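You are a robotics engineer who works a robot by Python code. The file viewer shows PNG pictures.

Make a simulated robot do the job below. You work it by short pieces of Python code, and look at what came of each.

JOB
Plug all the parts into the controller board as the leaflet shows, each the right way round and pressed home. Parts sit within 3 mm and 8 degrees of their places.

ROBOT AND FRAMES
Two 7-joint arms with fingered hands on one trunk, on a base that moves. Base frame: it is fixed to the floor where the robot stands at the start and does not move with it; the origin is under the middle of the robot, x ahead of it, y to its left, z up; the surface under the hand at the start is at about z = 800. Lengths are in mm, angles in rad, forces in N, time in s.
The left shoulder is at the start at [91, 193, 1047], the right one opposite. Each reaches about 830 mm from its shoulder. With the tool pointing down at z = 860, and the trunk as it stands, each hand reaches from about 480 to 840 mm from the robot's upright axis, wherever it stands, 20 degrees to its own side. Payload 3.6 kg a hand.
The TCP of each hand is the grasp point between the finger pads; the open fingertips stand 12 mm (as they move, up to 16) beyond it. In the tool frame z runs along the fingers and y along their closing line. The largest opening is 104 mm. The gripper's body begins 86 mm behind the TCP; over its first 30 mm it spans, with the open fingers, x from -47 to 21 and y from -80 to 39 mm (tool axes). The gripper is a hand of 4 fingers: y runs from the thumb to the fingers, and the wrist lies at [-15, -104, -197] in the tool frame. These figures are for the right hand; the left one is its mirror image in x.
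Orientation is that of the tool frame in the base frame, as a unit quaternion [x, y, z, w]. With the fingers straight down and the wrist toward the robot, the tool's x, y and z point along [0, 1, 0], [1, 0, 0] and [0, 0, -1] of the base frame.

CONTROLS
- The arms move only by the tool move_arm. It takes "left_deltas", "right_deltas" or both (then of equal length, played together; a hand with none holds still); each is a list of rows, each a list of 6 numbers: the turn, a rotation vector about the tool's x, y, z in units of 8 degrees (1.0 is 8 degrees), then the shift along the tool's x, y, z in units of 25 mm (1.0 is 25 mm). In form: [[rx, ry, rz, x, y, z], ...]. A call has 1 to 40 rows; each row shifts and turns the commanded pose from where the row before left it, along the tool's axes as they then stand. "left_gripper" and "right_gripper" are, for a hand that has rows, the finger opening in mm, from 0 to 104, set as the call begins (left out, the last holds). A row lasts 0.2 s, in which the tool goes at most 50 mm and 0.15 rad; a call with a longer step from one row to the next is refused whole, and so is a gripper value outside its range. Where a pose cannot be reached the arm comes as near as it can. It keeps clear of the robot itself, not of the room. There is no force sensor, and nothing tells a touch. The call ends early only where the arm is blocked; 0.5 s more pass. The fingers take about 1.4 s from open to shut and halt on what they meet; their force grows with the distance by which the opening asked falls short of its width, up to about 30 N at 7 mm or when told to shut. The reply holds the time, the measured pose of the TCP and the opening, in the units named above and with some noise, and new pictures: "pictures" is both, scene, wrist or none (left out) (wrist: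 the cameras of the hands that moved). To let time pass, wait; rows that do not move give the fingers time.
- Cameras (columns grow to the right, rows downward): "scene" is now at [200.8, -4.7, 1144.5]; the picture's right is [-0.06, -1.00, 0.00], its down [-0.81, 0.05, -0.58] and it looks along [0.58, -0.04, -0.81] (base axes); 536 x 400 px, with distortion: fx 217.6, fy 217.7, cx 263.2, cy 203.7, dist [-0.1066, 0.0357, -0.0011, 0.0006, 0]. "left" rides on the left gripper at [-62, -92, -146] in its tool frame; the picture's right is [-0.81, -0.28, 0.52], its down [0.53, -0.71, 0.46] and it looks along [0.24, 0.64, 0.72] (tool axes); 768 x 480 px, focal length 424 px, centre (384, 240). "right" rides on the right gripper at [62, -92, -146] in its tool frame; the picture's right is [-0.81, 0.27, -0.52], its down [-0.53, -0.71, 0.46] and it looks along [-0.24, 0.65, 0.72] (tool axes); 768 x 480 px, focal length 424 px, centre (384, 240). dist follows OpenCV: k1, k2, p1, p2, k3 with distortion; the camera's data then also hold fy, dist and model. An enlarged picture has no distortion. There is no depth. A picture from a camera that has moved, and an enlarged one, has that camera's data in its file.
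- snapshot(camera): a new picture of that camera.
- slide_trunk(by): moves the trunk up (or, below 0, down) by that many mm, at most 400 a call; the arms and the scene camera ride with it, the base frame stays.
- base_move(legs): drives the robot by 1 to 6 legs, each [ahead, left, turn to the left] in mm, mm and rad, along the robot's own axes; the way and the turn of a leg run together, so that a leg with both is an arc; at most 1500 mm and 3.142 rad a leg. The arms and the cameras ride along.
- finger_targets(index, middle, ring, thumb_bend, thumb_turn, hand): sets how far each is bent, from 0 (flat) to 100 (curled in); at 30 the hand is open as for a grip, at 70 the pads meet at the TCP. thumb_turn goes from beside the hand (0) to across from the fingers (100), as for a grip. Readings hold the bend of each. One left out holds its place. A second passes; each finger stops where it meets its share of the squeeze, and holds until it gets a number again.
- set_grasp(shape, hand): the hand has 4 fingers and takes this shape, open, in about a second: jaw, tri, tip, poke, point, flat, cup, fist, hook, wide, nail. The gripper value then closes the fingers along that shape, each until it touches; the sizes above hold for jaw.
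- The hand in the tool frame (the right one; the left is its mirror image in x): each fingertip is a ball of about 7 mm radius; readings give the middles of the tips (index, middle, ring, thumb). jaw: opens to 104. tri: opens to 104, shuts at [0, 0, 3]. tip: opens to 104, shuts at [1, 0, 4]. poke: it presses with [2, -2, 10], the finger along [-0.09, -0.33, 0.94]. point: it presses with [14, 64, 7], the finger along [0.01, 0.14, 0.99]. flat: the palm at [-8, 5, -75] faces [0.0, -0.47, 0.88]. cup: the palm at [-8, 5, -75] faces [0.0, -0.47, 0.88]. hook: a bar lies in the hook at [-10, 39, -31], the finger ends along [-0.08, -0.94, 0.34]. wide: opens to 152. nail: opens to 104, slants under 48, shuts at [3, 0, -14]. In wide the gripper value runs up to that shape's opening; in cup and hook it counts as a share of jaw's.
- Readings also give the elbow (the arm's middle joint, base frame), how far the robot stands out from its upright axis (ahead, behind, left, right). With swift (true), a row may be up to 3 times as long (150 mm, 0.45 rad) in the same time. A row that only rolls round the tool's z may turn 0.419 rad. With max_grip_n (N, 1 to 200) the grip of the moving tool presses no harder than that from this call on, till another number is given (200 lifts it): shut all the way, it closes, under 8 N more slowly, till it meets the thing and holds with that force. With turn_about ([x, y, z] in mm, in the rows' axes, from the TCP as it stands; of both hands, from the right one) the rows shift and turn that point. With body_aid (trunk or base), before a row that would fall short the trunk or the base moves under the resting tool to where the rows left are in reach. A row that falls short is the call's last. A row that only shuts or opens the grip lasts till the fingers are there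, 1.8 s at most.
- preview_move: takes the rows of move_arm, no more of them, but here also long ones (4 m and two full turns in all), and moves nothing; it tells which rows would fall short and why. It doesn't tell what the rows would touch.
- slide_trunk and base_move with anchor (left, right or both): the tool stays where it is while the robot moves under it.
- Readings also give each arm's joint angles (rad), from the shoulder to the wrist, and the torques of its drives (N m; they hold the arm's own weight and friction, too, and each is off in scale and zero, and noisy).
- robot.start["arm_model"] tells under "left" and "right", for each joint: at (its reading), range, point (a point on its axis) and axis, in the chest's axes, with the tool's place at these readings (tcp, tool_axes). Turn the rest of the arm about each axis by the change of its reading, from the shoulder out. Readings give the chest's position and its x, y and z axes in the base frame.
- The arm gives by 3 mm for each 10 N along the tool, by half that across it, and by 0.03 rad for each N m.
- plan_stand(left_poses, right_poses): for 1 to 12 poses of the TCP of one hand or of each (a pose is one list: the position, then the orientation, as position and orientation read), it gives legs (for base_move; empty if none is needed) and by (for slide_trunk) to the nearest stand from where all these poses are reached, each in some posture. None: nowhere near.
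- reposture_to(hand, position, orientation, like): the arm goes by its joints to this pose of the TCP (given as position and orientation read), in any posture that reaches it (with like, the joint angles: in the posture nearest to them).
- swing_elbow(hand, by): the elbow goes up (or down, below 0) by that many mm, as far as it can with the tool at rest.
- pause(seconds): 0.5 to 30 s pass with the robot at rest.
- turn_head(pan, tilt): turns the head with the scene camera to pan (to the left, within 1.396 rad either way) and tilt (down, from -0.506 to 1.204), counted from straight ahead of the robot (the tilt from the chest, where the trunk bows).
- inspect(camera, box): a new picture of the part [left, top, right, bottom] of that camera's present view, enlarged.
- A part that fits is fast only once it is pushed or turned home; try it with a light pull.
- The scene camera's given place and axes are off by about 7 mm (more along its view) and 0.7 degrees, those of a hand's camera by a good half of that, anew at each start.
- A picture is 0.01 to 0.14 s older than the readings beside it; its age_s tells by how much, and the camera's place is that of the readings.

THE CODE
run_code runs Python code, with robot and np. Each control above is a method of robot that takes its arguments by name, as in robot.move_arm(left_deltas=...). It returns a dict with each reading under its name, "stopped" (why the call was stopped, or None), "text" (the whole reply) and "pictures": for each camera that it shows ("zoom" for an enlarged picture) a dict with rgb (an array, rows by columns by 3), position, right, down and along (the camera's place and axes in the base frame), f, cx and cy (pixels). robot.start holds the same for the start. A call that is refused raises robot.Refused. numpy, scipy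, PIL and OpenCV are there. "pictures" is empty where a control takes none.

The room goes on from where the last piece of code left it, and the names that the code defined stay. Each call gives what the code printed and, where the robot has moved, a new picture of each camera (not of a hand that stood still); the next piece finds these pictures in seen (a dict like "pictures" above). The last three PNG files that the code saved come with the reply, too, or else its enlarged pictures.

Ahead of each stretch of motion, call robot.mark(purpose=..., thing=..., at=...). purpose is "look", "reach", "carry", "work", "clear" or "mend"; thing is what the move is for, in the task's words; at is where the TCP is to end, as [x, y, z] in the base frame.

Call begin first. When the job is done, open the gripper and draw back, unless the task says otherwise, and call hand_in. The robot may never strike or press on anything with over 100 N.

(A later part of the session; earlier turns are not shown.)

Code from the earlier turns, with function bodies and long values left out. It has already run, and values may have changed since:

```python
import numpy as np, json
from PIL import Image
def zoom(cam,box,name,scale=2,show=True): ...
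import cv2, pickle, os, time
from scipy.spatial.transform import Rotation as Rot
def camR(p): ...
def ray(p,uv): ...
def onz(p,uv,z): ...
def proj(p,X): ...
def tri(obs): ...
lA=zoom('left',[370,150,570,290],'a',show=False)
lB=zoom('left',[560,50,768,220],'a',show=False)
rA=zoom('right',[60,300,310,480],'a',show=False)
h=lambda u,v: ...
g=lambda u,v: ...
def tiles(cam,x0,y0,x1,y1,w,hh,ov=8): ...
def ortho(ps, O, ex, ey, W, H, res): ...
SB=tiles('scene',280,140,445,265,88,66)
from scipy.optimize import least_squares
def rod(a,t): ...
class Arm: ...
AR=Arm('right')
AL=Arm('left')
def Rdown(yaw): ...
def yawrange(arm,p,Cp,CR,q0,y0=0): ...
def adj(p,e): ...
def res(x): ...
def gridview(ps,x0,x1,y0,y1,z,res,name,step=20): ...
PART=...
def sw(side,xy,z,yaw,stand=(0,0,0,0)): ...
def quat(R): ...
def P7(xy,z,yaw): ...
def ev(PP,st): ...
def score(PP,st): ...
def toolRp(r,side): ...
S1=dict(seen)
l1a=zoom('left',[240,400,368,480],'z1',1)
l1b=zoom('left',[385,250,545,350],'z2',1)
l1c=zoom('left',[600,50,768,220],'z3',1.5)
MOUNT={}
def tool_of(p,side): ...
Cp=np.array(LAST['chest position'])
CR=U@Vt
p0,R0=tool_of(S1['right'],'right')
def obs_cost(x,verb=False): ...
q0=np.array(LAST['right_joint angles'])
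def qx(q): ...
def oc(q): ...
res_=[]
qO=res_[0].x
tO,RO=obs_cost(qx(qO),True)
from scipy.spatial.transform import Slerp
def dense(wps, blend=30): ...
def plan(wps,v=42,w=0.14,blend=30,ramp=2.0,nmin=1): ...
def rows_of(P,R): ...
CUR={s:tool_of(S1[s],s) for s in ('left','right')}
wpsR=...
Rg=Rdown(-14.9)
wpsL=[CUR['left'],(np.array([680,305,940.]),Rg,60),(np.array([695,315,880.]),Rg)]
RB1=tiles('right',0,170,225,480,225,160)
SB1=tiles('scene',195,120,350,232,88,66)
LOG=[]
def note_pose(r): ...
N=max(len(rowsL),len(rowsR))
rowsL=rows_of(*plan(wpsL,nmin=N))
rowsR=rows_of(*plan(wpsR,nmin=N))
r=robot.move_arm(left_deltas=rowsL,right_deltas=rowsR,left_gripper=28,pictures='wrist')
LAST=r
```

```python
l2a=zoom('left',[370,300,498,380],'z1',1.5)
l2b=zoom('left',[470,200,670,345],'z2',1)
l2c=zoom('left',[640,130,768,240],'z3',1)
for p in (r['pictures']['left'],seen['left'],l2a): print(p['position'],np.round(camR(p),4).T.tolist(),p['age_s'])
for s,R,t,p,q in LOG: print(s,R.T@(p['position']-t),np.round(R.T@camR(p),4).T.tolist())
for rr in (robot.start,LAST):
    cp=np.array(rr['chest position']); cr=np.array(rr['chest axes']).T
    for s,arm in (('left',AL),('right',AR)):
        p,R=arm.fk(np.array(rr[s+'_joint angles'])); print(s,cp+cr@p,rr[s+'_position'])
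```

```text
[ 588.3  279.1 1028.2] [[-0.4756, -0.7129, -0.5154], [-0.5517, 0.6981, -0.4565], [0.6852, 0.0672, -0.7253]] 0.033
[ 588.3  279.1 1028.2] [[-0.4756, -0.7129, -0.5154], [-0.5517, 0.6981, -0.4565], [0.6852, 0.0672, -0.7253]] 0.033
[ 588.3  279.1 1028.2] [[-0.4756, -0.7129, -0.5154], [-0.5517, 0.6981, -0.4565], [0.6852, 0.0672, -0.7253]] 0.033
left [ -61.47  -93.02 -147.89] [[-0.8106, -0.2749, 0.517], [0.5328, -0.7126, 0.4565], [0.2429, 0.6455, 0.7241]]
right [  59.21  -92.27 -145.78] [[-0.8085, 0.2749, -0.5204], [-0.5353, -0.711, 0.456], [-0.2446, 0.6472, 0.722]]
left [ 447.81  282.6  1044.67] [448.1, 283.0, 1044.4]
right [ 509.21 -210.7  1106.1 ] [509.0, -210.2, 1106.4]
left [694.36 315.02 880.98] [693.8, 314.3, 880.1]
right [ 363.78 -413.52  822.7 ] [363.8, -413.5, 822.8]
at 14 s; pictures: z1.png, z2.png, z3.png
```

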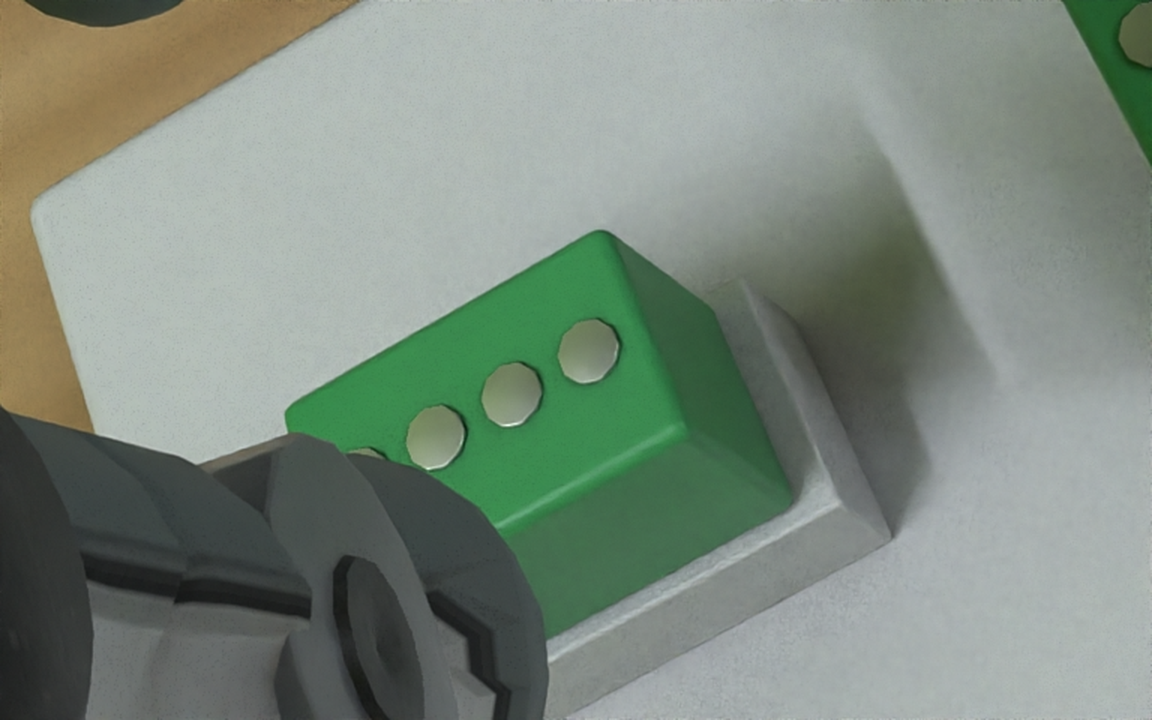

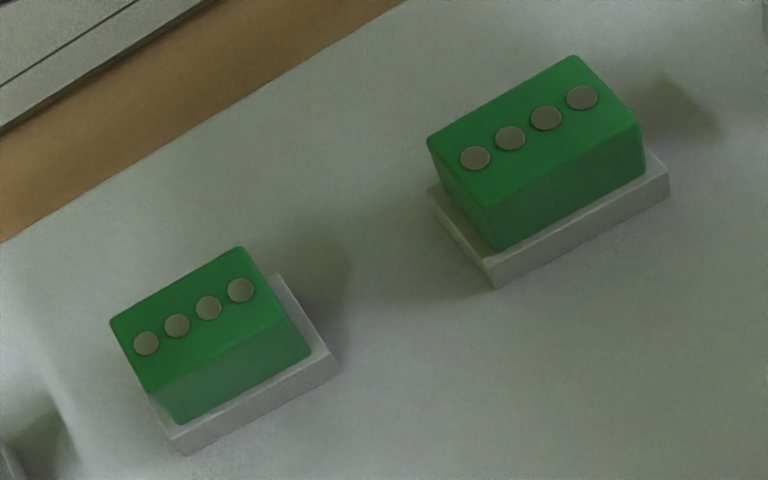

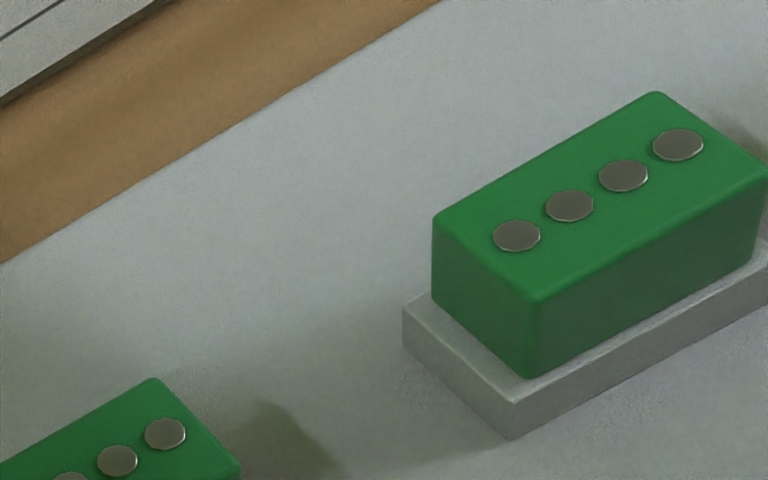

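```python
LIB = r'''
def mk(X,T,r=0.,out=None,n1=None,n2=None,kind=0,w=1.):
    X=np.atleast_2d(X).astype(float); N=len(X); b=lambda a:np.broadcast_to(np.array(a,float),(N,3)).copy()
    up=[0,0,1.]
    return dict(X=X,T=b(T),r=np.full(N,float(r)),n1=b(up if n1 is None else n1),n2=b((up if n1 is None else n1) if n2 is None else n2),kind=np.full(N,kind),w=np.full(N,float(w)))
def cat(L): return {k:np.concatenate([m[k] for m in L]) for k in L[0]}
def sub(m,i): return {k:v[i] for k,v in m.items()}
def seg(a,b,n,m=0.08,**k):
    a=np.array(a,float);b=np.array(b,float); t=np.linspace(m,1-m,n)[:,None]; return mk(a+(b-a)*t,(b-a)/np.linalg.norm(b-a),**k)
def boxe(lo,hi,r=0.,n=(10,10,10),crease=1.,w=1.,skip=(),m=0.12):
    lo=np.array(lo,float)+r;hi=np.array(hi,float)-r; L=[]; I=np.eye(3)
    for ax in range(3):
        if n[ax]==0: continue
        j,k=[(1,2),(0,2),(0,1)][ax]
        for sj in (-1,1):
            for sk in (-1,1):
                if 'bottom' in skip and k==2 and sk<0: continue
                a=lo.copy();b=lo.copy(); b[ax]=hi[ax]
                a[j]=b[j]=hi[j] if sj>0 else lo[j]; a[k]=b[k]=hi[k] if sk>0 else lo[k]
                L.append(seg(a,b,n[ax],m=m,r=r,n1=sj*I[j],n2=sk*I[k],kind=0 if crease else 2,w=w))
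    return cat(L)
def disc(c,rad,n=12,**k):
    t=np.arange(n)*2*np.pi/n+0.1; return mk(np.array(c,float)+rad*np.stack([np.cos(t),np.sin(t),0*t],1),np.stack([-np.sin(t),np.cos(t),0*t],1),**k)
def rect(cx,cy,wx,wy,z,n=(8,8),**k):
    a,b=wx/2,wy/2
    return cat([seg([cx-a,cy-b,z],[cx+a,cy-b,z],n[0],**k),seg([cx-a,cy+b,z],[cx+a,cy+b,z],n[0],**k),seg([cx-a,cy-b,z],[cx-a,cy+b,z],n[1],**k),seg([cx+a,cy-b,z],[cx+a,cy+b,z],n[1],**k)])
def Tm(t,R):
    M=np.eye(4); M[:3,:3]=R; M[:3,3]=t; return M
def T6(x): return Tm(x[:3],Rot.from_rotvec(x[3:6]).as_matrix())
def Tyaw(x,y,z,yaw):
    # local x = right, y = far, z = up ; yaw = direction of 'far' in base
    c,s=np.cos(np.radians(yaw)),np.sin(np.radians(yaw)); return Tm([x,y,z],np.array([[s,-c,0],[c,s,0],[0,0,1.]]).T)
def camT(p): return Tm(p['position'],camR(p))
inv=np.linalg.inv
def pts_cam(m,M):
    # M: model -> camera. gives points (with fillet offset), tangents, visibility
    Mi=inv(M); C=Mi[:3,3]; d=C-m['X']; d/=np.linalg.norm(d,axis=1)[:,None]
    v1=(d*m['n1']).sum(1); v2=(d*m['n2']).sum(1); o=m['n1']+m['n2']; o/=np.linalg.norm(o,axis=1)[:,None]+1e-9
    s=np.cross(m['T'],d); s/=np.linalg.norm(s,axis=1)[:,None]+1e-9; s*=np.sign((s*o).sum(1))[:,None]
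    both=(v1>0)&(v2>0); X=m['X']+m['r'][:,None]*np.where(both[:,None],o,s)
    vis=(np.maximum(v1,v2)>0.05)&~((m['kind']==2)&both)
    return X@M[:3,:3].T+M[:3,3],m['T']@M[:3,:3].T,vis,X,C
def pix(p,Xc): return np.stack([p['f']*Xc[:,0]/Xc[:,2]+p['cx']-0.5,p['f']*Xc[:,1]/Xc[:,2]+p['cy']-0.5],1)
def hidden(X,C,boxes,eps=0.12):
    hid=np.zeros(len(X),bool); D=C-X; D=np.where(np.abs(D)<1e-9,1e-9,D)
    for lo,hi in boxes:
        t0=(np.array(lo)+eps-X)/D; t1=(np.array(hi)-eps-X)/D
        a=np.minimum(t0,t1).max(1); b=np.maximum(t0,t1).min(1); hid|=(a<b)&(b>1e-4)&(a<1)
    return hid
def prep(p):
    if '_im' not in p:
        im=(p['rgb'].astype(np.float32)/255)**0.7*255
        p['_im']=cv2.GaussianBlur(im,(0,0),0.9)
    return p['_im']
def search(p,m,M,Rmm,boxes=(),thr=2.0,occ=(),mask=None):
    Xc,Tc,vis,X,C=pts_cam(m,M); im=prep(p); H,W=im.shape[:2]
    vis&=Xc[:,2]>20; Xc=np.where(Xc[:,2:]>20,Xc,[0,0,20.])
    uv=pix(p,Xc); t=pix(p,Xc+0.1*Tc)-uv; t/=np.linalg.norm(t,axis=1)[:,None]+1e-12; n=np.stack([-t[:,1],t[:,0]],1)
    vis&=(uv[:,0]>5)&(uv[:,0]<W-6)&(uv[:,1]>5)&(uv[:,1]<H-6)
    if len(boxes): vis&=~hidden(X,C,boxes)
    for Mo,bx in occ:   # Mo: camera -> occluder frame
        vis&=~hidden(Xc@Mo[:3,:3].T+Mo[:3,3],Mo[:3,3],bx,eps=-0.3)
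    if mask is not None: vis&=mask(p,Xc)
    idx=np.where(vis)[0]
    if len(idx)==0: return idx,np.zeros((0,2)),np.zeros((0,2)),np.zeros(0)
    sc=p['f']/np.median(Xc[idx,2]); Rp=max(2.5,Rmm*sc); K=int(Rp*2)+10; s=np.arange(-K,K+1)*0.5
    prof=0
    for o in (-3,-1.5,0,1.5,3):
        Q=uv[idx,None]+n[idx,None]*s[None,:,None]+t[idx,None]*o
        prof=prof+cv2.remap(im,Q[...,0].astype(np.float32),Q[...,1].astype(np.float32),cv2.INTER_LINEAR,borderMode=cv2.BORDER_REPLICATE)/5
    g=np.zeros(prof.shape[:2]); dd=prof[:,2:]-prof[:,:-2]; lum=dd.mean(2,keepdims=True)
    g[:,1:-1]=np.sqrt(lum[...,0]**2+3*((dd-lum)**2).mean(2))
    k=int(np.clip(round(0.45*sc*2),3,9)); w_=prof[...,0]+prof[...,2]
    from scipy.ndimage import gaussian_filter1d as gf
    w_=gf(w_,max(0.5,0.12*sc*2),axis=1)/2
    rd=np.zeros_like(g); rd[:,k:-k]=w_[:,k:-k]-(w_[:,2*k:]+w_[:,:-2*k])/2; ok2=np.zeros_like(g); ok2[:,k:-k]=w_[:,k:-k]-np.maximum(w_[:,2*k:],w_[:,:-2*k])
    isr=(m['kind'][idx]==1)[:,None]; resp=np.where(isr,rd,g)
    pk=np.zeros_like(g,bool); pk[:,1:-1]=(resp[:,1:-1]>=resp[:,2:])&(resp[:,1:-1]>resp[:,:-2]); pk&=np.abs(s)<=Rp
    pk&=np.where(isr,(ok2>8)&(ok2>0.6*rd),g>thr)
    sco=np.where(pk,np.sqrt(np.maximum(resp,0))*np.exp(-0.5*(s/(0.7*Rp))**2),0); j=sco.argmax(1); a=np.arange(len(idx)); good=sco[a,j]>0
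    j=np.clip(j,1,len(s)-2); y0,y1,y2=resp[a,j-1],resp[a,j],resp[a,j+1]; off=s[j]+0.5*np.clip(0.5*(y0-y2)/np.minimum(y0-2*y1+y2,-1e-6),-.5,.5)
    wt=np.where(isr[:,0],1,np.clip(y1/8,0.3,1))*m['w'][idx]
    return idx[good],(uv[idx]+n[idx]*off[:,None])[good],n[idx][good],wt[good]
def fit(x0,build,prior=None,radii=(1.5,0.8,0.4,0.25),verbose=False,xs=None,thr=2.0):
    # build(x) -> list of dict(p,m,M,boxes,occ,mask)
    x=np.array(x0,float)
    for Rm_ in radii:
        items=build(x); ms=[search(it['p'],it['m'],it['M'],Rm_*it.get('rs',1),it.get('boxes',()),thr,it.get('occ',()),it.get('mask')) for it in items]
        def f(x):
            out=[]
            for it,(idx,q,n,wt) in zip(build(x),ms):
                if len(idx)==0: continue
                Xc=pts_cam(sub(it['m'],idx),it['M'])[0]; e=((pix(it['p'],Xc)-q)*n).sum(1)
                sig=np.hypot(0.5,0.04*it['p']['f']/Xc[:,2]); e=e/sig; c=max(1.5,Rm_*5)
                out.append(np.sign(e)*c*np.sqrt(np.log1p((e/c)**2))*wt)
            if prior is not None: out.append(prior(x))
            return np.concatenate(out)
        s=least_squares(f,x,x_scale='jac' if xs is None else xs,max_nfev=12,method='trf',diff_step=None); x=s.x
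        if verbose: print(Rm_,[len(a[0]) for a in ms],round(np.sqrt(np.mean(s.fun**2)),2))
    cov=np.linalg.pinv(s.jac.T@s.jac)
    return x,np.sqrt(np.diag(cov)),dict(items=build(x),ms=ms,rms=np.sqrt(np.mean(s.fun**2)),n=[len(a[0]) for a in ms],cov=cov)
def overlay(info,p,scale=1.5,extra=(),gain=1.):
    im=cv2.resize(np.clip(((p['rgb']/255.)**(1/gain))*255,0,255).astype(np.uint8),None,fx=scale,fy=scale,interpolation=cv2.INTER_CUBIC)
    S=lambda a:tuple(int(round(((v+0.5)*scale-0.5)*16)) for v in a)
    for it,(idx,q,n,wt) in zip(info['items'],info['ms']):
        if it['p'] is not p or len(idx)==0: continue
        uv=pix(p,pts_cam(sub(it['m'],idx),it['M'])[0]); e=np.abs(((uv-q)*n).sum(1))
        for a,b in zip(uv,e): cv2.circle(im,S(a),22,(255,255,0) if b<1.2 else (255,0,255),-1,cv2.LINE_AA,4)
    for M,polys,col in extra:
        for P in polys:
            uv=pix(p,np.array(P,float)@M[:3,:3].T+M[:3,3])
            for a,b in zip(uv[:-1],uv[1:]): cv2.line(im,S(a),S(b),col,1,cv2.LINE_AA,4)
    return im
def save(name,*ims,cols=None):
    cols=cols or len(ims); H=max(i.shape[0] for i in ims); W=max(i.shape[1] for i in ims); rows=-(-len(ims)//cols)
    o=np.zeros((H*rows,W*cols,3),np.uint8)
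    for k,i in enumerate(ims): o[k//cols*H:k//cols*H+i.shape[0],k%cols*W:k%cols*W+i.shape[1]]=i
    Image.fromarray(o).save(name+'.png')
'''
open('lib.py','w').write(LIB); exec(LIB)
def term_model(d):
    L,W,Hh,r,sp,sr,sz=d   # origin: middle of the top face
    return cat([boxe([-L/2,-W/2,-Hh],[L/2,W/2,0],r,n=(12,8,9),crease=0)]+[disc([(i-1.5)*sp,0,sz],sr,12) for i in range(4)])
TD=np.array([22.6,13.4,15.5,0.7,5.1,1.8,0.25])
def term_boxes(d): return [([-d[0]/2+.5,-d[1]/2+.5,-d[2]+.5],[d[0]/2-.5,d[1]/2-.5,-.5])]
# initial poses from the screws
ini={'T1':(l2a,g(436,437),g(589,351),1,3),'T2':(l2b,(146,343),(240,290),0,3),'T3':(l2b,(475,158),(582,97),0,3),'T4':(l2c,(517,235),(678,144),0,3)}
for n,(p,a,b,i,j) in ini.items():
    A=onz(p,a,836.2);B=onz(p,b,836.2); print(n,A,B,np.linalg.norm(A-B)/(j-i),A+(B-A)*(1.5-i)/(j-i))
for n,(p,a,b) in {'T1':(l1a,(90,350),(152,294)),'T2':(l1a,(302,164),(366,107)),'T5':(l1b,(79,382),(134,334)),'T6':(l1b,(265,219),(322,169)),
   'T1s':(lA,g(161,345),g(219,321)),'T2s':(lA,g(360,264),g(424,238)),'T3s':(lA,g(579,174),g(647,146)),'T4s':(lA,g(817,77),g(892,46)),'T5s':(lB,g(303,399),g(372,371)),'T6s':(lB,g(541,302),g(617,270))}.items():
    A=onz(p,a,836.2);B=onz(p,b,836.2); print(n,(A+B)/2,np.linalg.norm(A-B)/3)
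```

```text
T1 [698.02 319.95 836.2 ] [695.32 309.96 836.2 ] 5.174691806627215 [697.35 317.46 836.2 ]
T2 [685.96 275.01 836.2 ] [681.95 260.09 836.2 ] 5.146795061898398 [683.95 267.55 836.2 ]
T3 [672.49 225.14 836.2 ] [668.55 210.12 836.2 ] 5.178691925677332 [670.52 217.63 836.2 ]
T4 [659.16 175.23 836.2 ] [655.17 160.31 836.2 ] 5.150247218946069 [657.16 167.77 836.2 ]
T1 [696.05 318.22 836.2 ] 5.121693836223457
T2 [682.49 268.2  836.2 ] 5.148455462894131
T5 [642.21 118.43 836.2 ] 5.105592342053602
T6 [628.78  68.71 836.2 ] 5.167579076355495
T1s [693.45 315.51 836.2 ] 5.113108826490106
T2s [679.98 266.15 836.2 ] 5.180137851651939
T3s [666.78 216.48 836.2 ] 5.043707840286777
T4s [653.39 167.01 836.2 ] 5.075057574122204
T5s [640.08 117.61 836.2 ] 5.134335242072715
T6s [626.8   68.04 836.2 ] 5.143445542711892
at 14 s; pictures: none, as the robot has not moved
```

```python
TN=['T1','T2','T3','T4','T5','T6']
views=[(0,lA,{'T1':(g(161,345),g(219,321)),'T2':(g(360,264),g(424,238)),'T3':(g(579,174),g(647,146)),'T4':(g(817,77),g(892,46))}),
(0,lB,{'T5':(g(303,399),g(372,371)),'T6':(g(541,302),g(617,270))}),
(1,l1a,{'T1':((90,350),(152,294)),'T2':((302,164),(366,107))}),(1,l1b,{'T5':((79,382),(134,334)),'T6':((265,219),(322,169))}),
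(2,l2a,{'T1':(None,g(589,351))}),(2,l2b,{'T2':((146,343),(240,290)),'T3':((475,158),(582,97))}),(2,l2c,{'T4':((517,235),(678,144))})]
def unpack(x): return x[:6],x[6:24].reshape(3,6),x[24:42].reshape(6,3),x[42],x[43:50]
def bld(x):
    E,N,TP,z,d=unpack(x); m=term_model(d); out=[]
    for k,p,ts in views:
        Ci=inv(camT(p)@T6(E+N[k]))
        for n in ts:
            i=TN.index(n); out.append(dict(p=p,m=m,M=Ci@Tyaw(TP[i,0],TP[i,1],z,TP[i,2]),name=n))
    return out
def pri(x):
    E,N,TP,z,d=unpack(x); return np.r_[E[:3]/3,E[3:]/0.005,N[:,:3].ravel()/0.6,N[:,3:].ravel()/0.001,(d-TD)/[1,1,1,.15,.3,.3,.1]]
x0=np.r_[np.zeros(24),np.array([PART[n] for n in TN]).ravel(),836,TD]
def f0(x):
    out=[];its=iter(bld(x)); d=unpack(x)[4]
    for k,p,ts in views:
        for n,(a,b) in ts.items():
            M=next(its)['M']
            for uv,sx in ((a,-1.5),(b,1.5)):
                if uv is not None: out+=list(pix(p,(M@[sx*d[4],0,d[6],1])[None,:3])[0]-uv)
    return np.r_[out,pri(x)]
s=least_squares(f0,x0,x_scale='jac'); x1=s.x; print(np.sqrt(np.mean(s.fun**2)))
t=time.time(); x2,sd,info=fit(x1,bld,pri,radii=(0.9,0.5,0.3),verbose=True); print(time.time()-t)
E,N,TP,z,d=unpack(x2); print(E[:3],np.degrees(E[3:]),sd[:3],'\n',N[:,:3],np.degrees(N[:,3:]),'\n',TP,z,sd[42],d,sd[43:])
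save('z1',overlay(info,l2a,1.3)); save('z2',overlay(info,l2b,1.3))
```

```text
0.3126895749754304
0.9 [106, 106, 106, 89, 89, 106, 106, 106, 106, 89, 86, 89, 106, 102] 0.62
0.5 [106, 106, 106, 89, 89, 106, 106, 105, 106, 89, 84, 89, 106, 102] 0.54
0.3 [106, 106, 106, 89, 89, 106, 106, 105, 106, 89, 83, 89, 106, 102] 0.5
2.6016952991485596
[-1.65 -0.43  1.34] [ 0.2  -0.06 -0.19] [2.19 2.07 2.5 ] 
 [[-0.63 -0.19 -0.28]
 [-0.26 -0.11  0.25]
 [ 0.82  0.28  0.08]] [[ 0.05 -0.04 -0.04]
 [ 0.    0.02  0.  ]
 [-0.05  0.02  0.03]] 
 [[699.14 317.61 -14.92]
 [685.84 267.68 -14.91]
 [672.54 217.78 -14.82]
 [659.24 167.9  -14.89]
 [645.95 117.96 -14.91]
 [632.66  68.09 -14.84]] 835.7197102861185 3.12147141361511 [22.65 13.76 16.06  0.84  5.16  1.79  0.39] [0.07 0.06 0.06 0.07 0.01 0.01 0.03]
at 14 s; pictures: z1.png, z2.png
```

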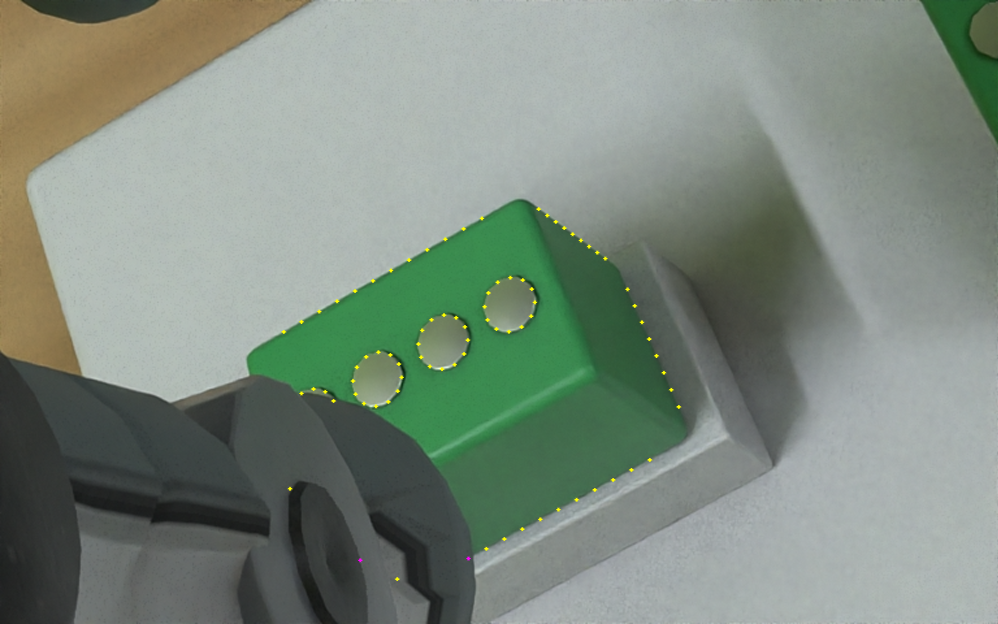

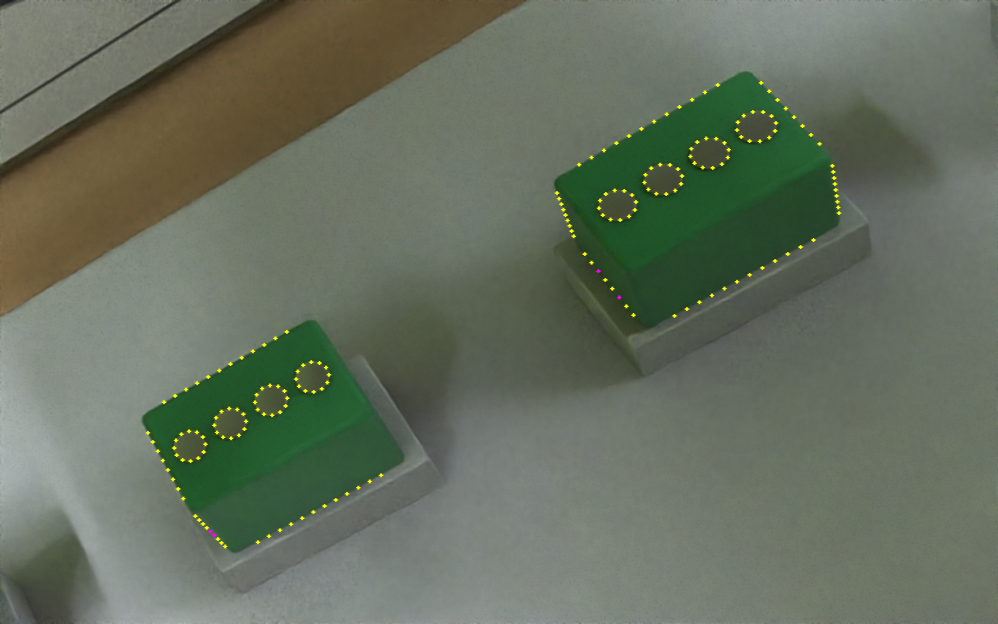

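```python
TD=d.copy(); EL=E.copy()
def Tmount(side): return Tm(MOUNT[side][1],MOUNT[side][0])
def ball(c,rad,M,n=40):
    cc=(M@np.r_[c,1])[:3]; a=np.cross(cc,[0,1,0]);a/=np.linalg.norm(a);b=np.cross(cc,a);b/=np.linalg.norm(b)
    t=np.linspace(0,2*np.pi,n); return cc+rad*(np.outer(np.cos(t),a)+np.outer(np.sin(t),b))
lf=zoom('left',[300,230,492,410],'a',show=False)
emp=dict(items=[],ms=[])
Mt=inv(Tmount('left')@T6(EL)); Mn=inv(Tm([-62,-92,-146],MOUNT['left'][0]))
tips=np.array(LAST['left_fingertips'])
save('z1',overlay(emp,lf,1.5,[(np.eye(4),[ball(tips[i],7,Mt) for i in (0,3)],(255,255,0)),(np.eye(4),[ball(tips[i],7,Mn) for i in (0,3)],(255,0,255))],gain=1.5))
p=S1['left']; 
save('z2',overlay(emp,p,1.5,[(np.eye(4),[ball(c,7,Mt) for c in ([-0.8,58.2,1.4],[0,-59,2])],(255,255,0)),(np.eye(4),[ball(c,7,Mn) for c in ([-0.8,58.2,1.4],[0,-59,2])],(255,0,255))],gain=1.5))
print(MOUNT['left'][1],(Tmount('left')@T6(EL))[:3,3])
```

```text
[ -61.95  -93.58 -145.9 ] [ -60.52  -91.96 -145.98]
at 14 s; pictures: z1.png, z2.png
```

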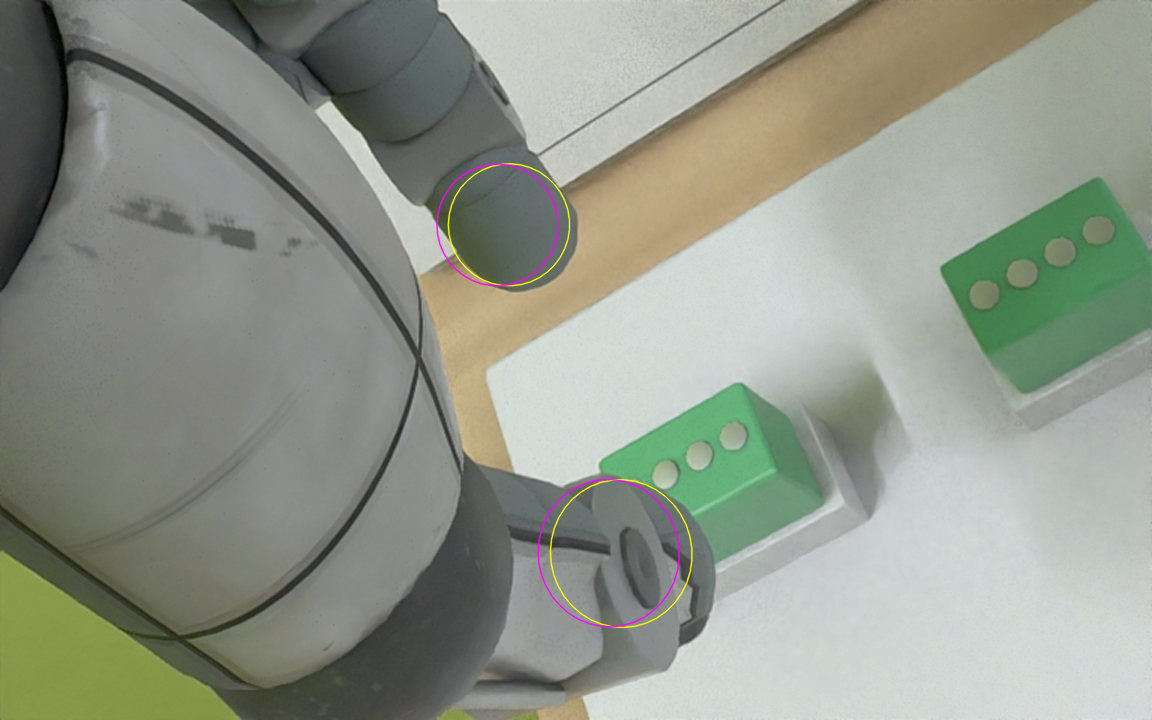

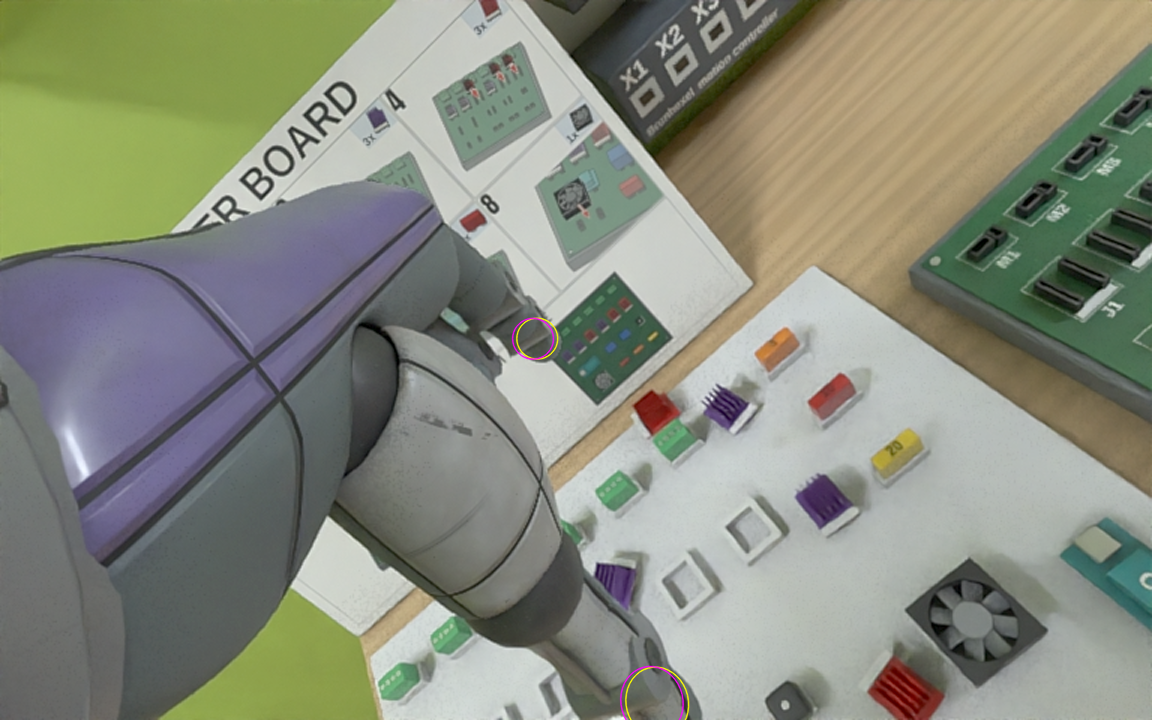

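```python
EL[:2]+=[-0.7,-0.5]
def TC(): return Tmount('left')@T6(EL)      # camera in tool frame
def curT(): return Tm(*CUR['left'])
def move(Ts,grip=None,v=42,w=0.14,blend=30,nmin=1,ramp=2.0,force=None,pre=0,post=0,prev=False,quiet=False):
    global LAST
    wps=[CUR['left']]+[((T[0][:3,3],T[0][:3,:3],T[1]) if isinstance(T,tuple) else (T[:3,3],T[:3,:3])) for T in Ts]
    rows=[[0]*6]*pre+rows_of(*plan(wps,v=v,w=w,blend=blend,nmin=nmin,ramp=ramp))+[[0]*6]*post
    if prev:
        txt=robot.preview_move(left_deltas=rows)['text']; print(len(rows),txt.split('\n')[0]); return 'every row' in txt
    return play(rows,grip,force,quiet)
def play(rows,grip=None,force=None,quiet=False):
    global LAST
    kw={}
    if grip is not None: kw['left_gripper']=float(grip)
    if force is not None: kw['max_grip_n']=float(force)
    r=robot.move_arm(left_deltas=rows,pictures='wrist',**kw); note_pose(r); LAST=r
    if not quiet or r['stopped']: print('t',r['time_s'],'rows',len(rows),'stop',r['stopped'],'pos',r['left_position'],'camtool',CUR['left'][0],'w',r['left_gripper_width'],'tips',r['left_fingertips'][0],r['left_fingertips'][3],'tq',r['left_joint torques'])
    return r
def Tz(dz,T):
    T=T.copy(); T[2,3]+=dz; return T
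def GR(depth,x=-0.3,y=-0.6):
    # part frame (x right, y far, z up, origin top) in the tool frame
    return Tm([x,y,3.8-depth],np.diag([-1,1,-1.]))
M=[it['M'] for it in info['items'] if it['p'] is l2a][0]
Pw=curT()@TC()@M; print(Pw)
def upright(T): return Tyaw(*T[:3,3],np.degrees(np.arctan2(T[1,1],T[0,1])))
tgt=upright(Pw)@inv(GR(6)); print(tgt)
robot.mark(purpose='reach',thing='first green terminal block',at=tgt[:3,3].round(1).tolist())
move([(Tz(22,tgt),10),tgt],v=18)
l3a=zoom('left',[330,280,458,360],'z1',1.5)
```

```text
[[ -0.26   0.97  -0.   700.39]
 [ -0.97  -0.26   0.   318.04]
 [  0.     0.     1.   836.98]
 [  0.     0.     0.     1.  ]]
[[  0.26   0.97   0.   701.05]
 [  0.97  -0.26   0.   318.17]
 [  0.     0.    -1.   834.78]
 [  0.     0.     0.     1.  ]]
t 15.8 rows 5 stop None pos [701.6, 317.8, 833.0] camtool [702.2  316.63 832.68] w 25.4 tips [-0.1, 20.2, 4.0] [-0.5, -21.9, 3.3] tq [6.8, 14.58, 7.15, -0.66, -0.38, 0.65, 0.19]
at 16 s; pictures: scene, left, z1.png
```

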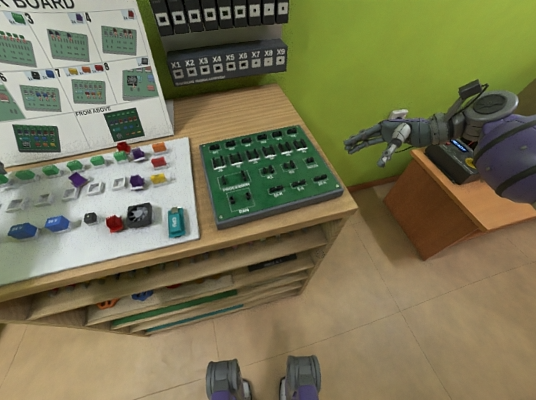

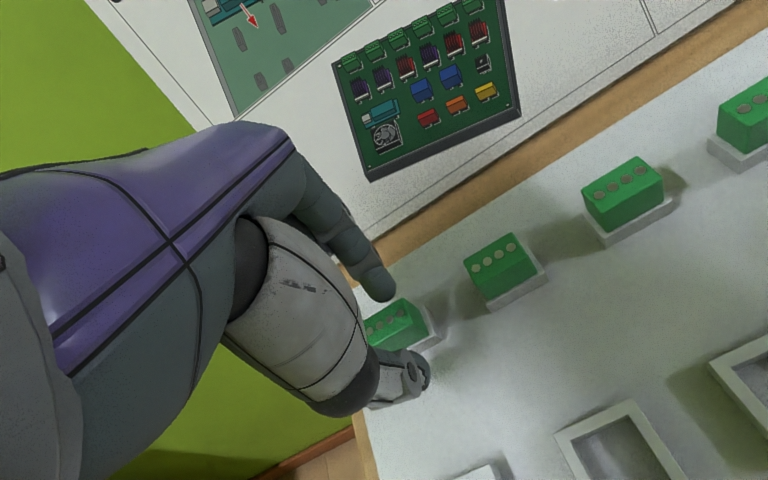

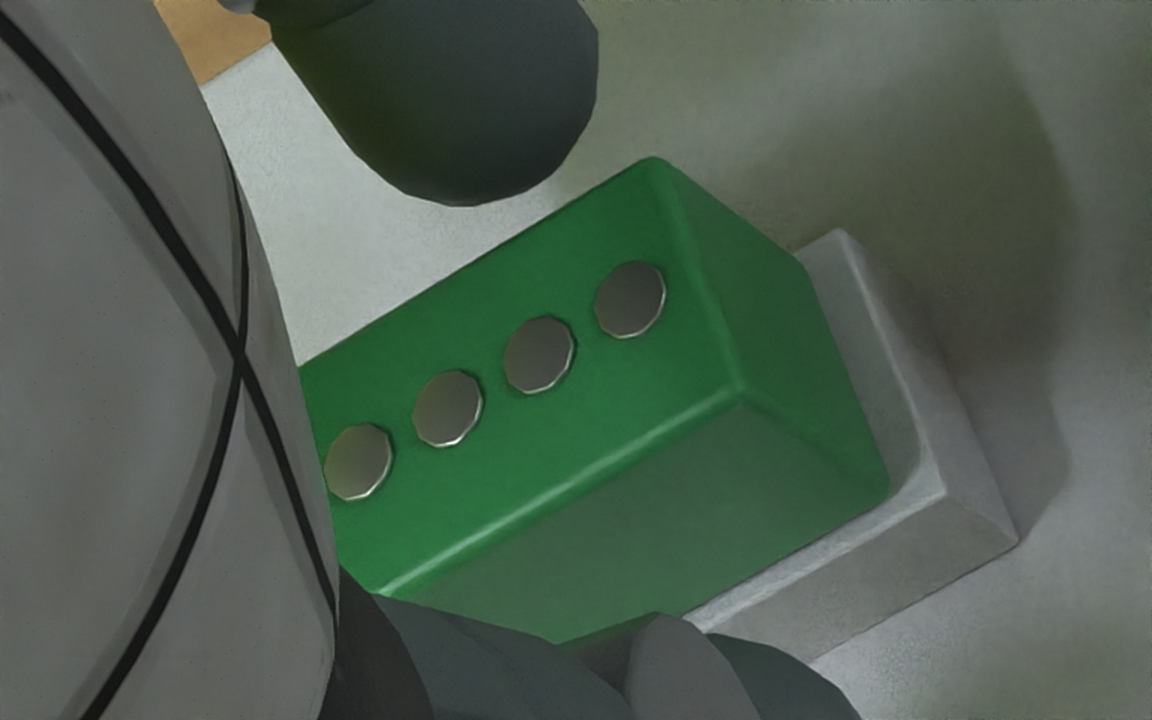

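```python
TERM=dict(m=term_model(TD),boxes=[],H=TD[2],W=TD[1])
def pstr(T,ref=np.eye(3)): return f"{np.round(T[:3,3],2)} rot {np.round(np.degrees(Rot.from_matrix(ref.T@T[:3,:3]).as_rotvec()),2)}"
FL=np.diag([-1,1,-1.])
def fit_in_tool(ps,mod,G0,radii=(2.5,1.2,0.6,0.3),sig=(3,3,3,.1,.1,.1),others=()):
    Ci=inv(TC())
    def b(x):
        G=G0@T6(x); return [dict(p=p,m=mod['m'],M=Ci@G,boxes=mod['boxes'],mask=handmask) for p in ps]
    x,sd,info=fit(np.zeros(6),b,lambda x:x/np.array(sig),radii=radii,xs=np.array([1,1,1,.05,.05,.05]))
    return G0@T6(x),sd,info
HP=np.array([(0,150),(250,115),(300,130),(320,240),(352,290),(366,330),(370,348),(385,380),(360,420),(150,480),(0,480)],np.float32)
HM=np.zeros((480,768),np.uint8); cv2.fillPoly(HM,[HP.astype(np.int32)],1)
def handmask(p,Xc):
    u=(423.8*Xc[:,0]/Xc[:,2]+384).astype(int).clip(0,767); v=(423.8*Xc[:,1]/Xc[:,2]+240).astype(int).clip(0,479); return HM[v,u]==0
G,sd,inf=fit_in_tool([l3a],TERM,GR(6)); print(pstr(G,FL),sd,inf['rms'],inf['n']); print(pstr(GR(6),FL)); print(pstr(curT()@G))
save('z1',overlay(inf,l3a,1.2))
```

```text
[ 0.18 -2.02 -3.4 ] rot [0.32 0.46 0.22] [0.07 0.11 0.17 0.   0.   0.  ] 0.6281434221019688 [82]
[-0.3 -0.6 -2.2] rot [0. 0. 0.]
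[700.29 317.34 836.08] rot [   0.66   -0.06 -104.8 ]
at 16 s; pictures: z1.png
```

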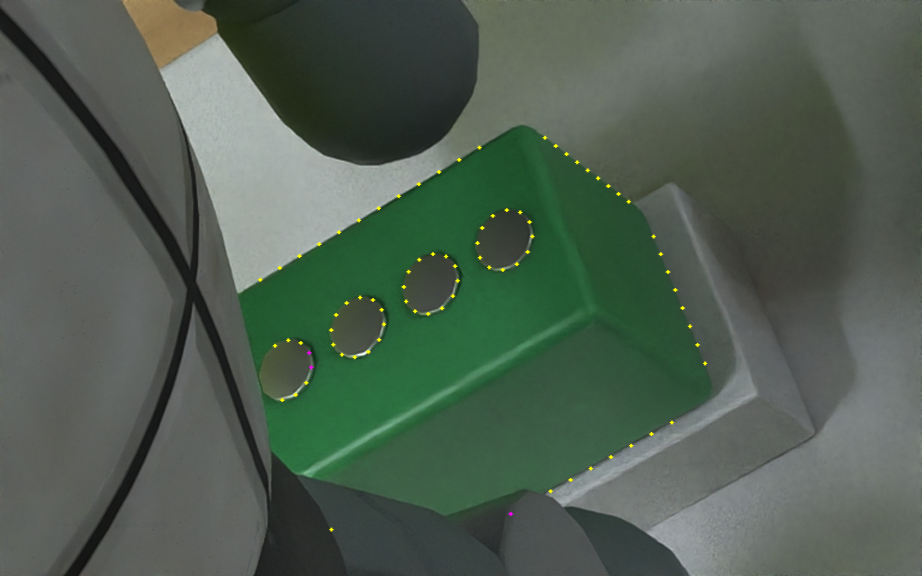

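```python
play([[0]*6],grip=0,force=20)
print(LAST['left_bend'],LAST['left_fingertips'])
l3b=zoom('left',[330,280,458,360],'a',show=False)
G2,sd,inf=fit_in_tool([l3b],TERM,G); print(pstr(G2,FL),sd,inf['rms'],inf['n']); print(pstr(curT()@G2))
save('z1',overlay(inf,l3b,1.2))
```

```text
t 17.3 rows 1 stop None pos [701.6, 317.8, 833.1] camtool [702.19 316.69 832.68] w 9.9 tips [-1.4, 11.4, 4.1] [1.3, -11.3, 2.9] tq [6.94, 14.69, 7.18, -0.29, -0.27, 0.64, 0.13]
[66.0, 96.0, 99.0, 67.0, 100.0] [[-1.4, 11.4, 4.1], [8.1, -3.0, -52.2], [25.2, -6.5, -60.3], [1.3, -11.3, 2.9]]
[ 0.56 -0.74 -3.77] rot [-1.27  0.52 -4.64] [0.09 0.14 0.23 0.   0.   0.  ] 0.6752852154862485 [69]
[701.61 317.42 836.45] rot [  -0.4     1.47 -109.65]
at 17 s; pictures: scene, left, z1.png
```

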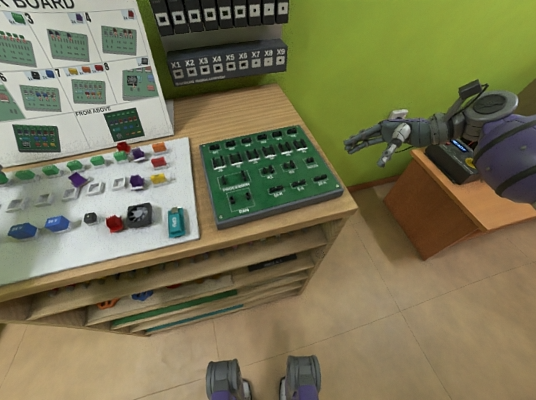

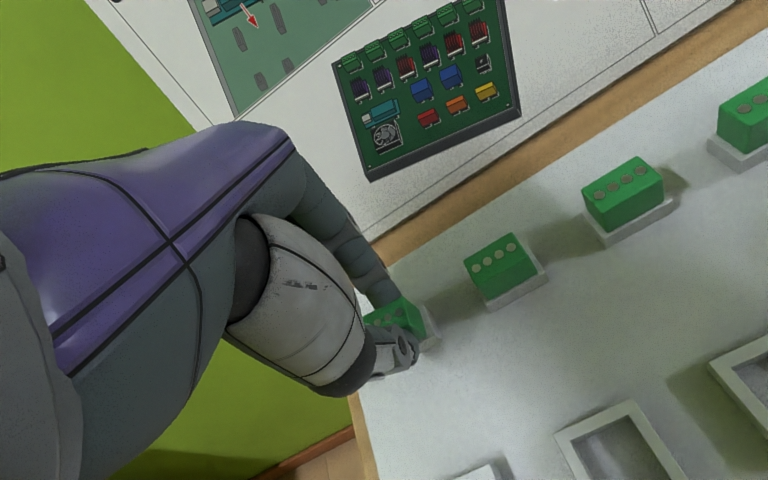

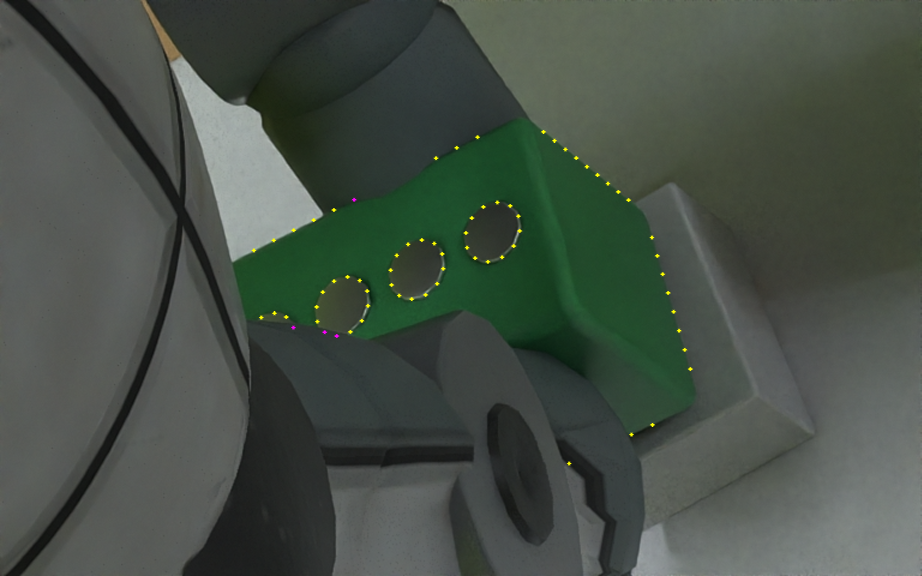

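```python
RB2=[zoom('right',b,'a',show=False) for b in ([60,150,260,310],[0,290,220,470])]
SLOTS=[f'M{i}' for i in range(1,7)]+[f'J{i}' for i in range(1,7)]+['CPU','K1','K2','BZ','FAN','F10','F5','F20']
def kind_of(n): return 'M' if n[0]=='M' else 'J' if n[0]=='J' else 'K' if n[0]=='K' else 'F' if n in('F10','F5','F20') else n
KINDS=['M','J','CPU','K','BZ','FAN','F']
BC0=np.array([(36.45*i,0) for i in range(6)]+[(36.45*i,-48.5) for i in range(6)]+[(20.2,-102.9),(89.1,-102.9),(134.3,-102.9),(181.7,-102.9),(20.2,-153.2),(89.1,-153.2),(134.3,-153.2),(179.5,-153.2)],float)
BS0=np.array([(26.5,17.6),(26.5,33.6),(60.7,31.3),(29.3,22.5),(21.6,21.6),(43.1,43.1),(30.4,12.6)])
_u=rect(0,0,1,1,0,(7,7),kind=1)
def outline_model(BC,BS):
    m=cat([_u]*len(SLOTS)); S=np.array([BS[KINDS.index(kind_of(n))] for n in SLOTS]); k=len(_u['X'])
    m['X'][:,:2]=m['X'][:,:2]*np.repeat(S,k,0)+np.repeat(BC,k,0); return m
grp=[('scene',SB),('scene',SB1),('right',[rA]),('right',RB1),('right',RB2),('left',[l1c])]
cidx={'scene':0,'left':1,'right':2}
def unb(x): return x[:18].reshape(3,6),x[18:54].reshape(6,6),x[54:58],np.r_[[[0,0]],x[58:96].reshape(19,2)],x[96:110].reshape(7,2)
def bldb(x):
    E,N,B,BC,BS=unb(x); m=outline_model(BC,BS); TB=Tyaw(*B)
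    return [dict(p=p,m=m,M=inv(camT(p)@T6(E[cidx[c]]+N[k]))@TB) for k,(c,ps) in enumerate(grp) for p in ps]
def prib(x):
    E,N,B,BC,BS=unb(x)
    return np.r_[E[0,:3]/6,E[0,3:]/0.01,(E[1,:3]-EL[:3])/[1,1,2.5],(E[1,3:]-EL[3:])/0.002,E[2,:3]/3,E[2,3:]/0.005,N[:,:3].ravel()/0.7,N[:,3:].ravel()/0.001,BC[:6,1].dot(np.arange(6)-2.5)/0.01,(BC-BC0).ravel()/2,(BS-BS0).ravel()/1]
# manual seeds: (group, picture, board uv, pixel)
def cn(n,sx,sy): i=SLOTS.index(n); s=BS0[KINDS.index(kind_of(n))]; return np.r_[BC0[i]+s/2*[sx,sy],0]
save('z1',*[cv2.resize(p['rgb'],None,fx=1,fy=1) for p in RB1+RB2],cols=2)
print([p['rgb'].shape for p in RB1+RB2])
```

```text
[(480, 768, 3), (480, 768, 3), (480, 768, 3), (480, 768, 3)]
at 17 s; pictures: z1.png
```

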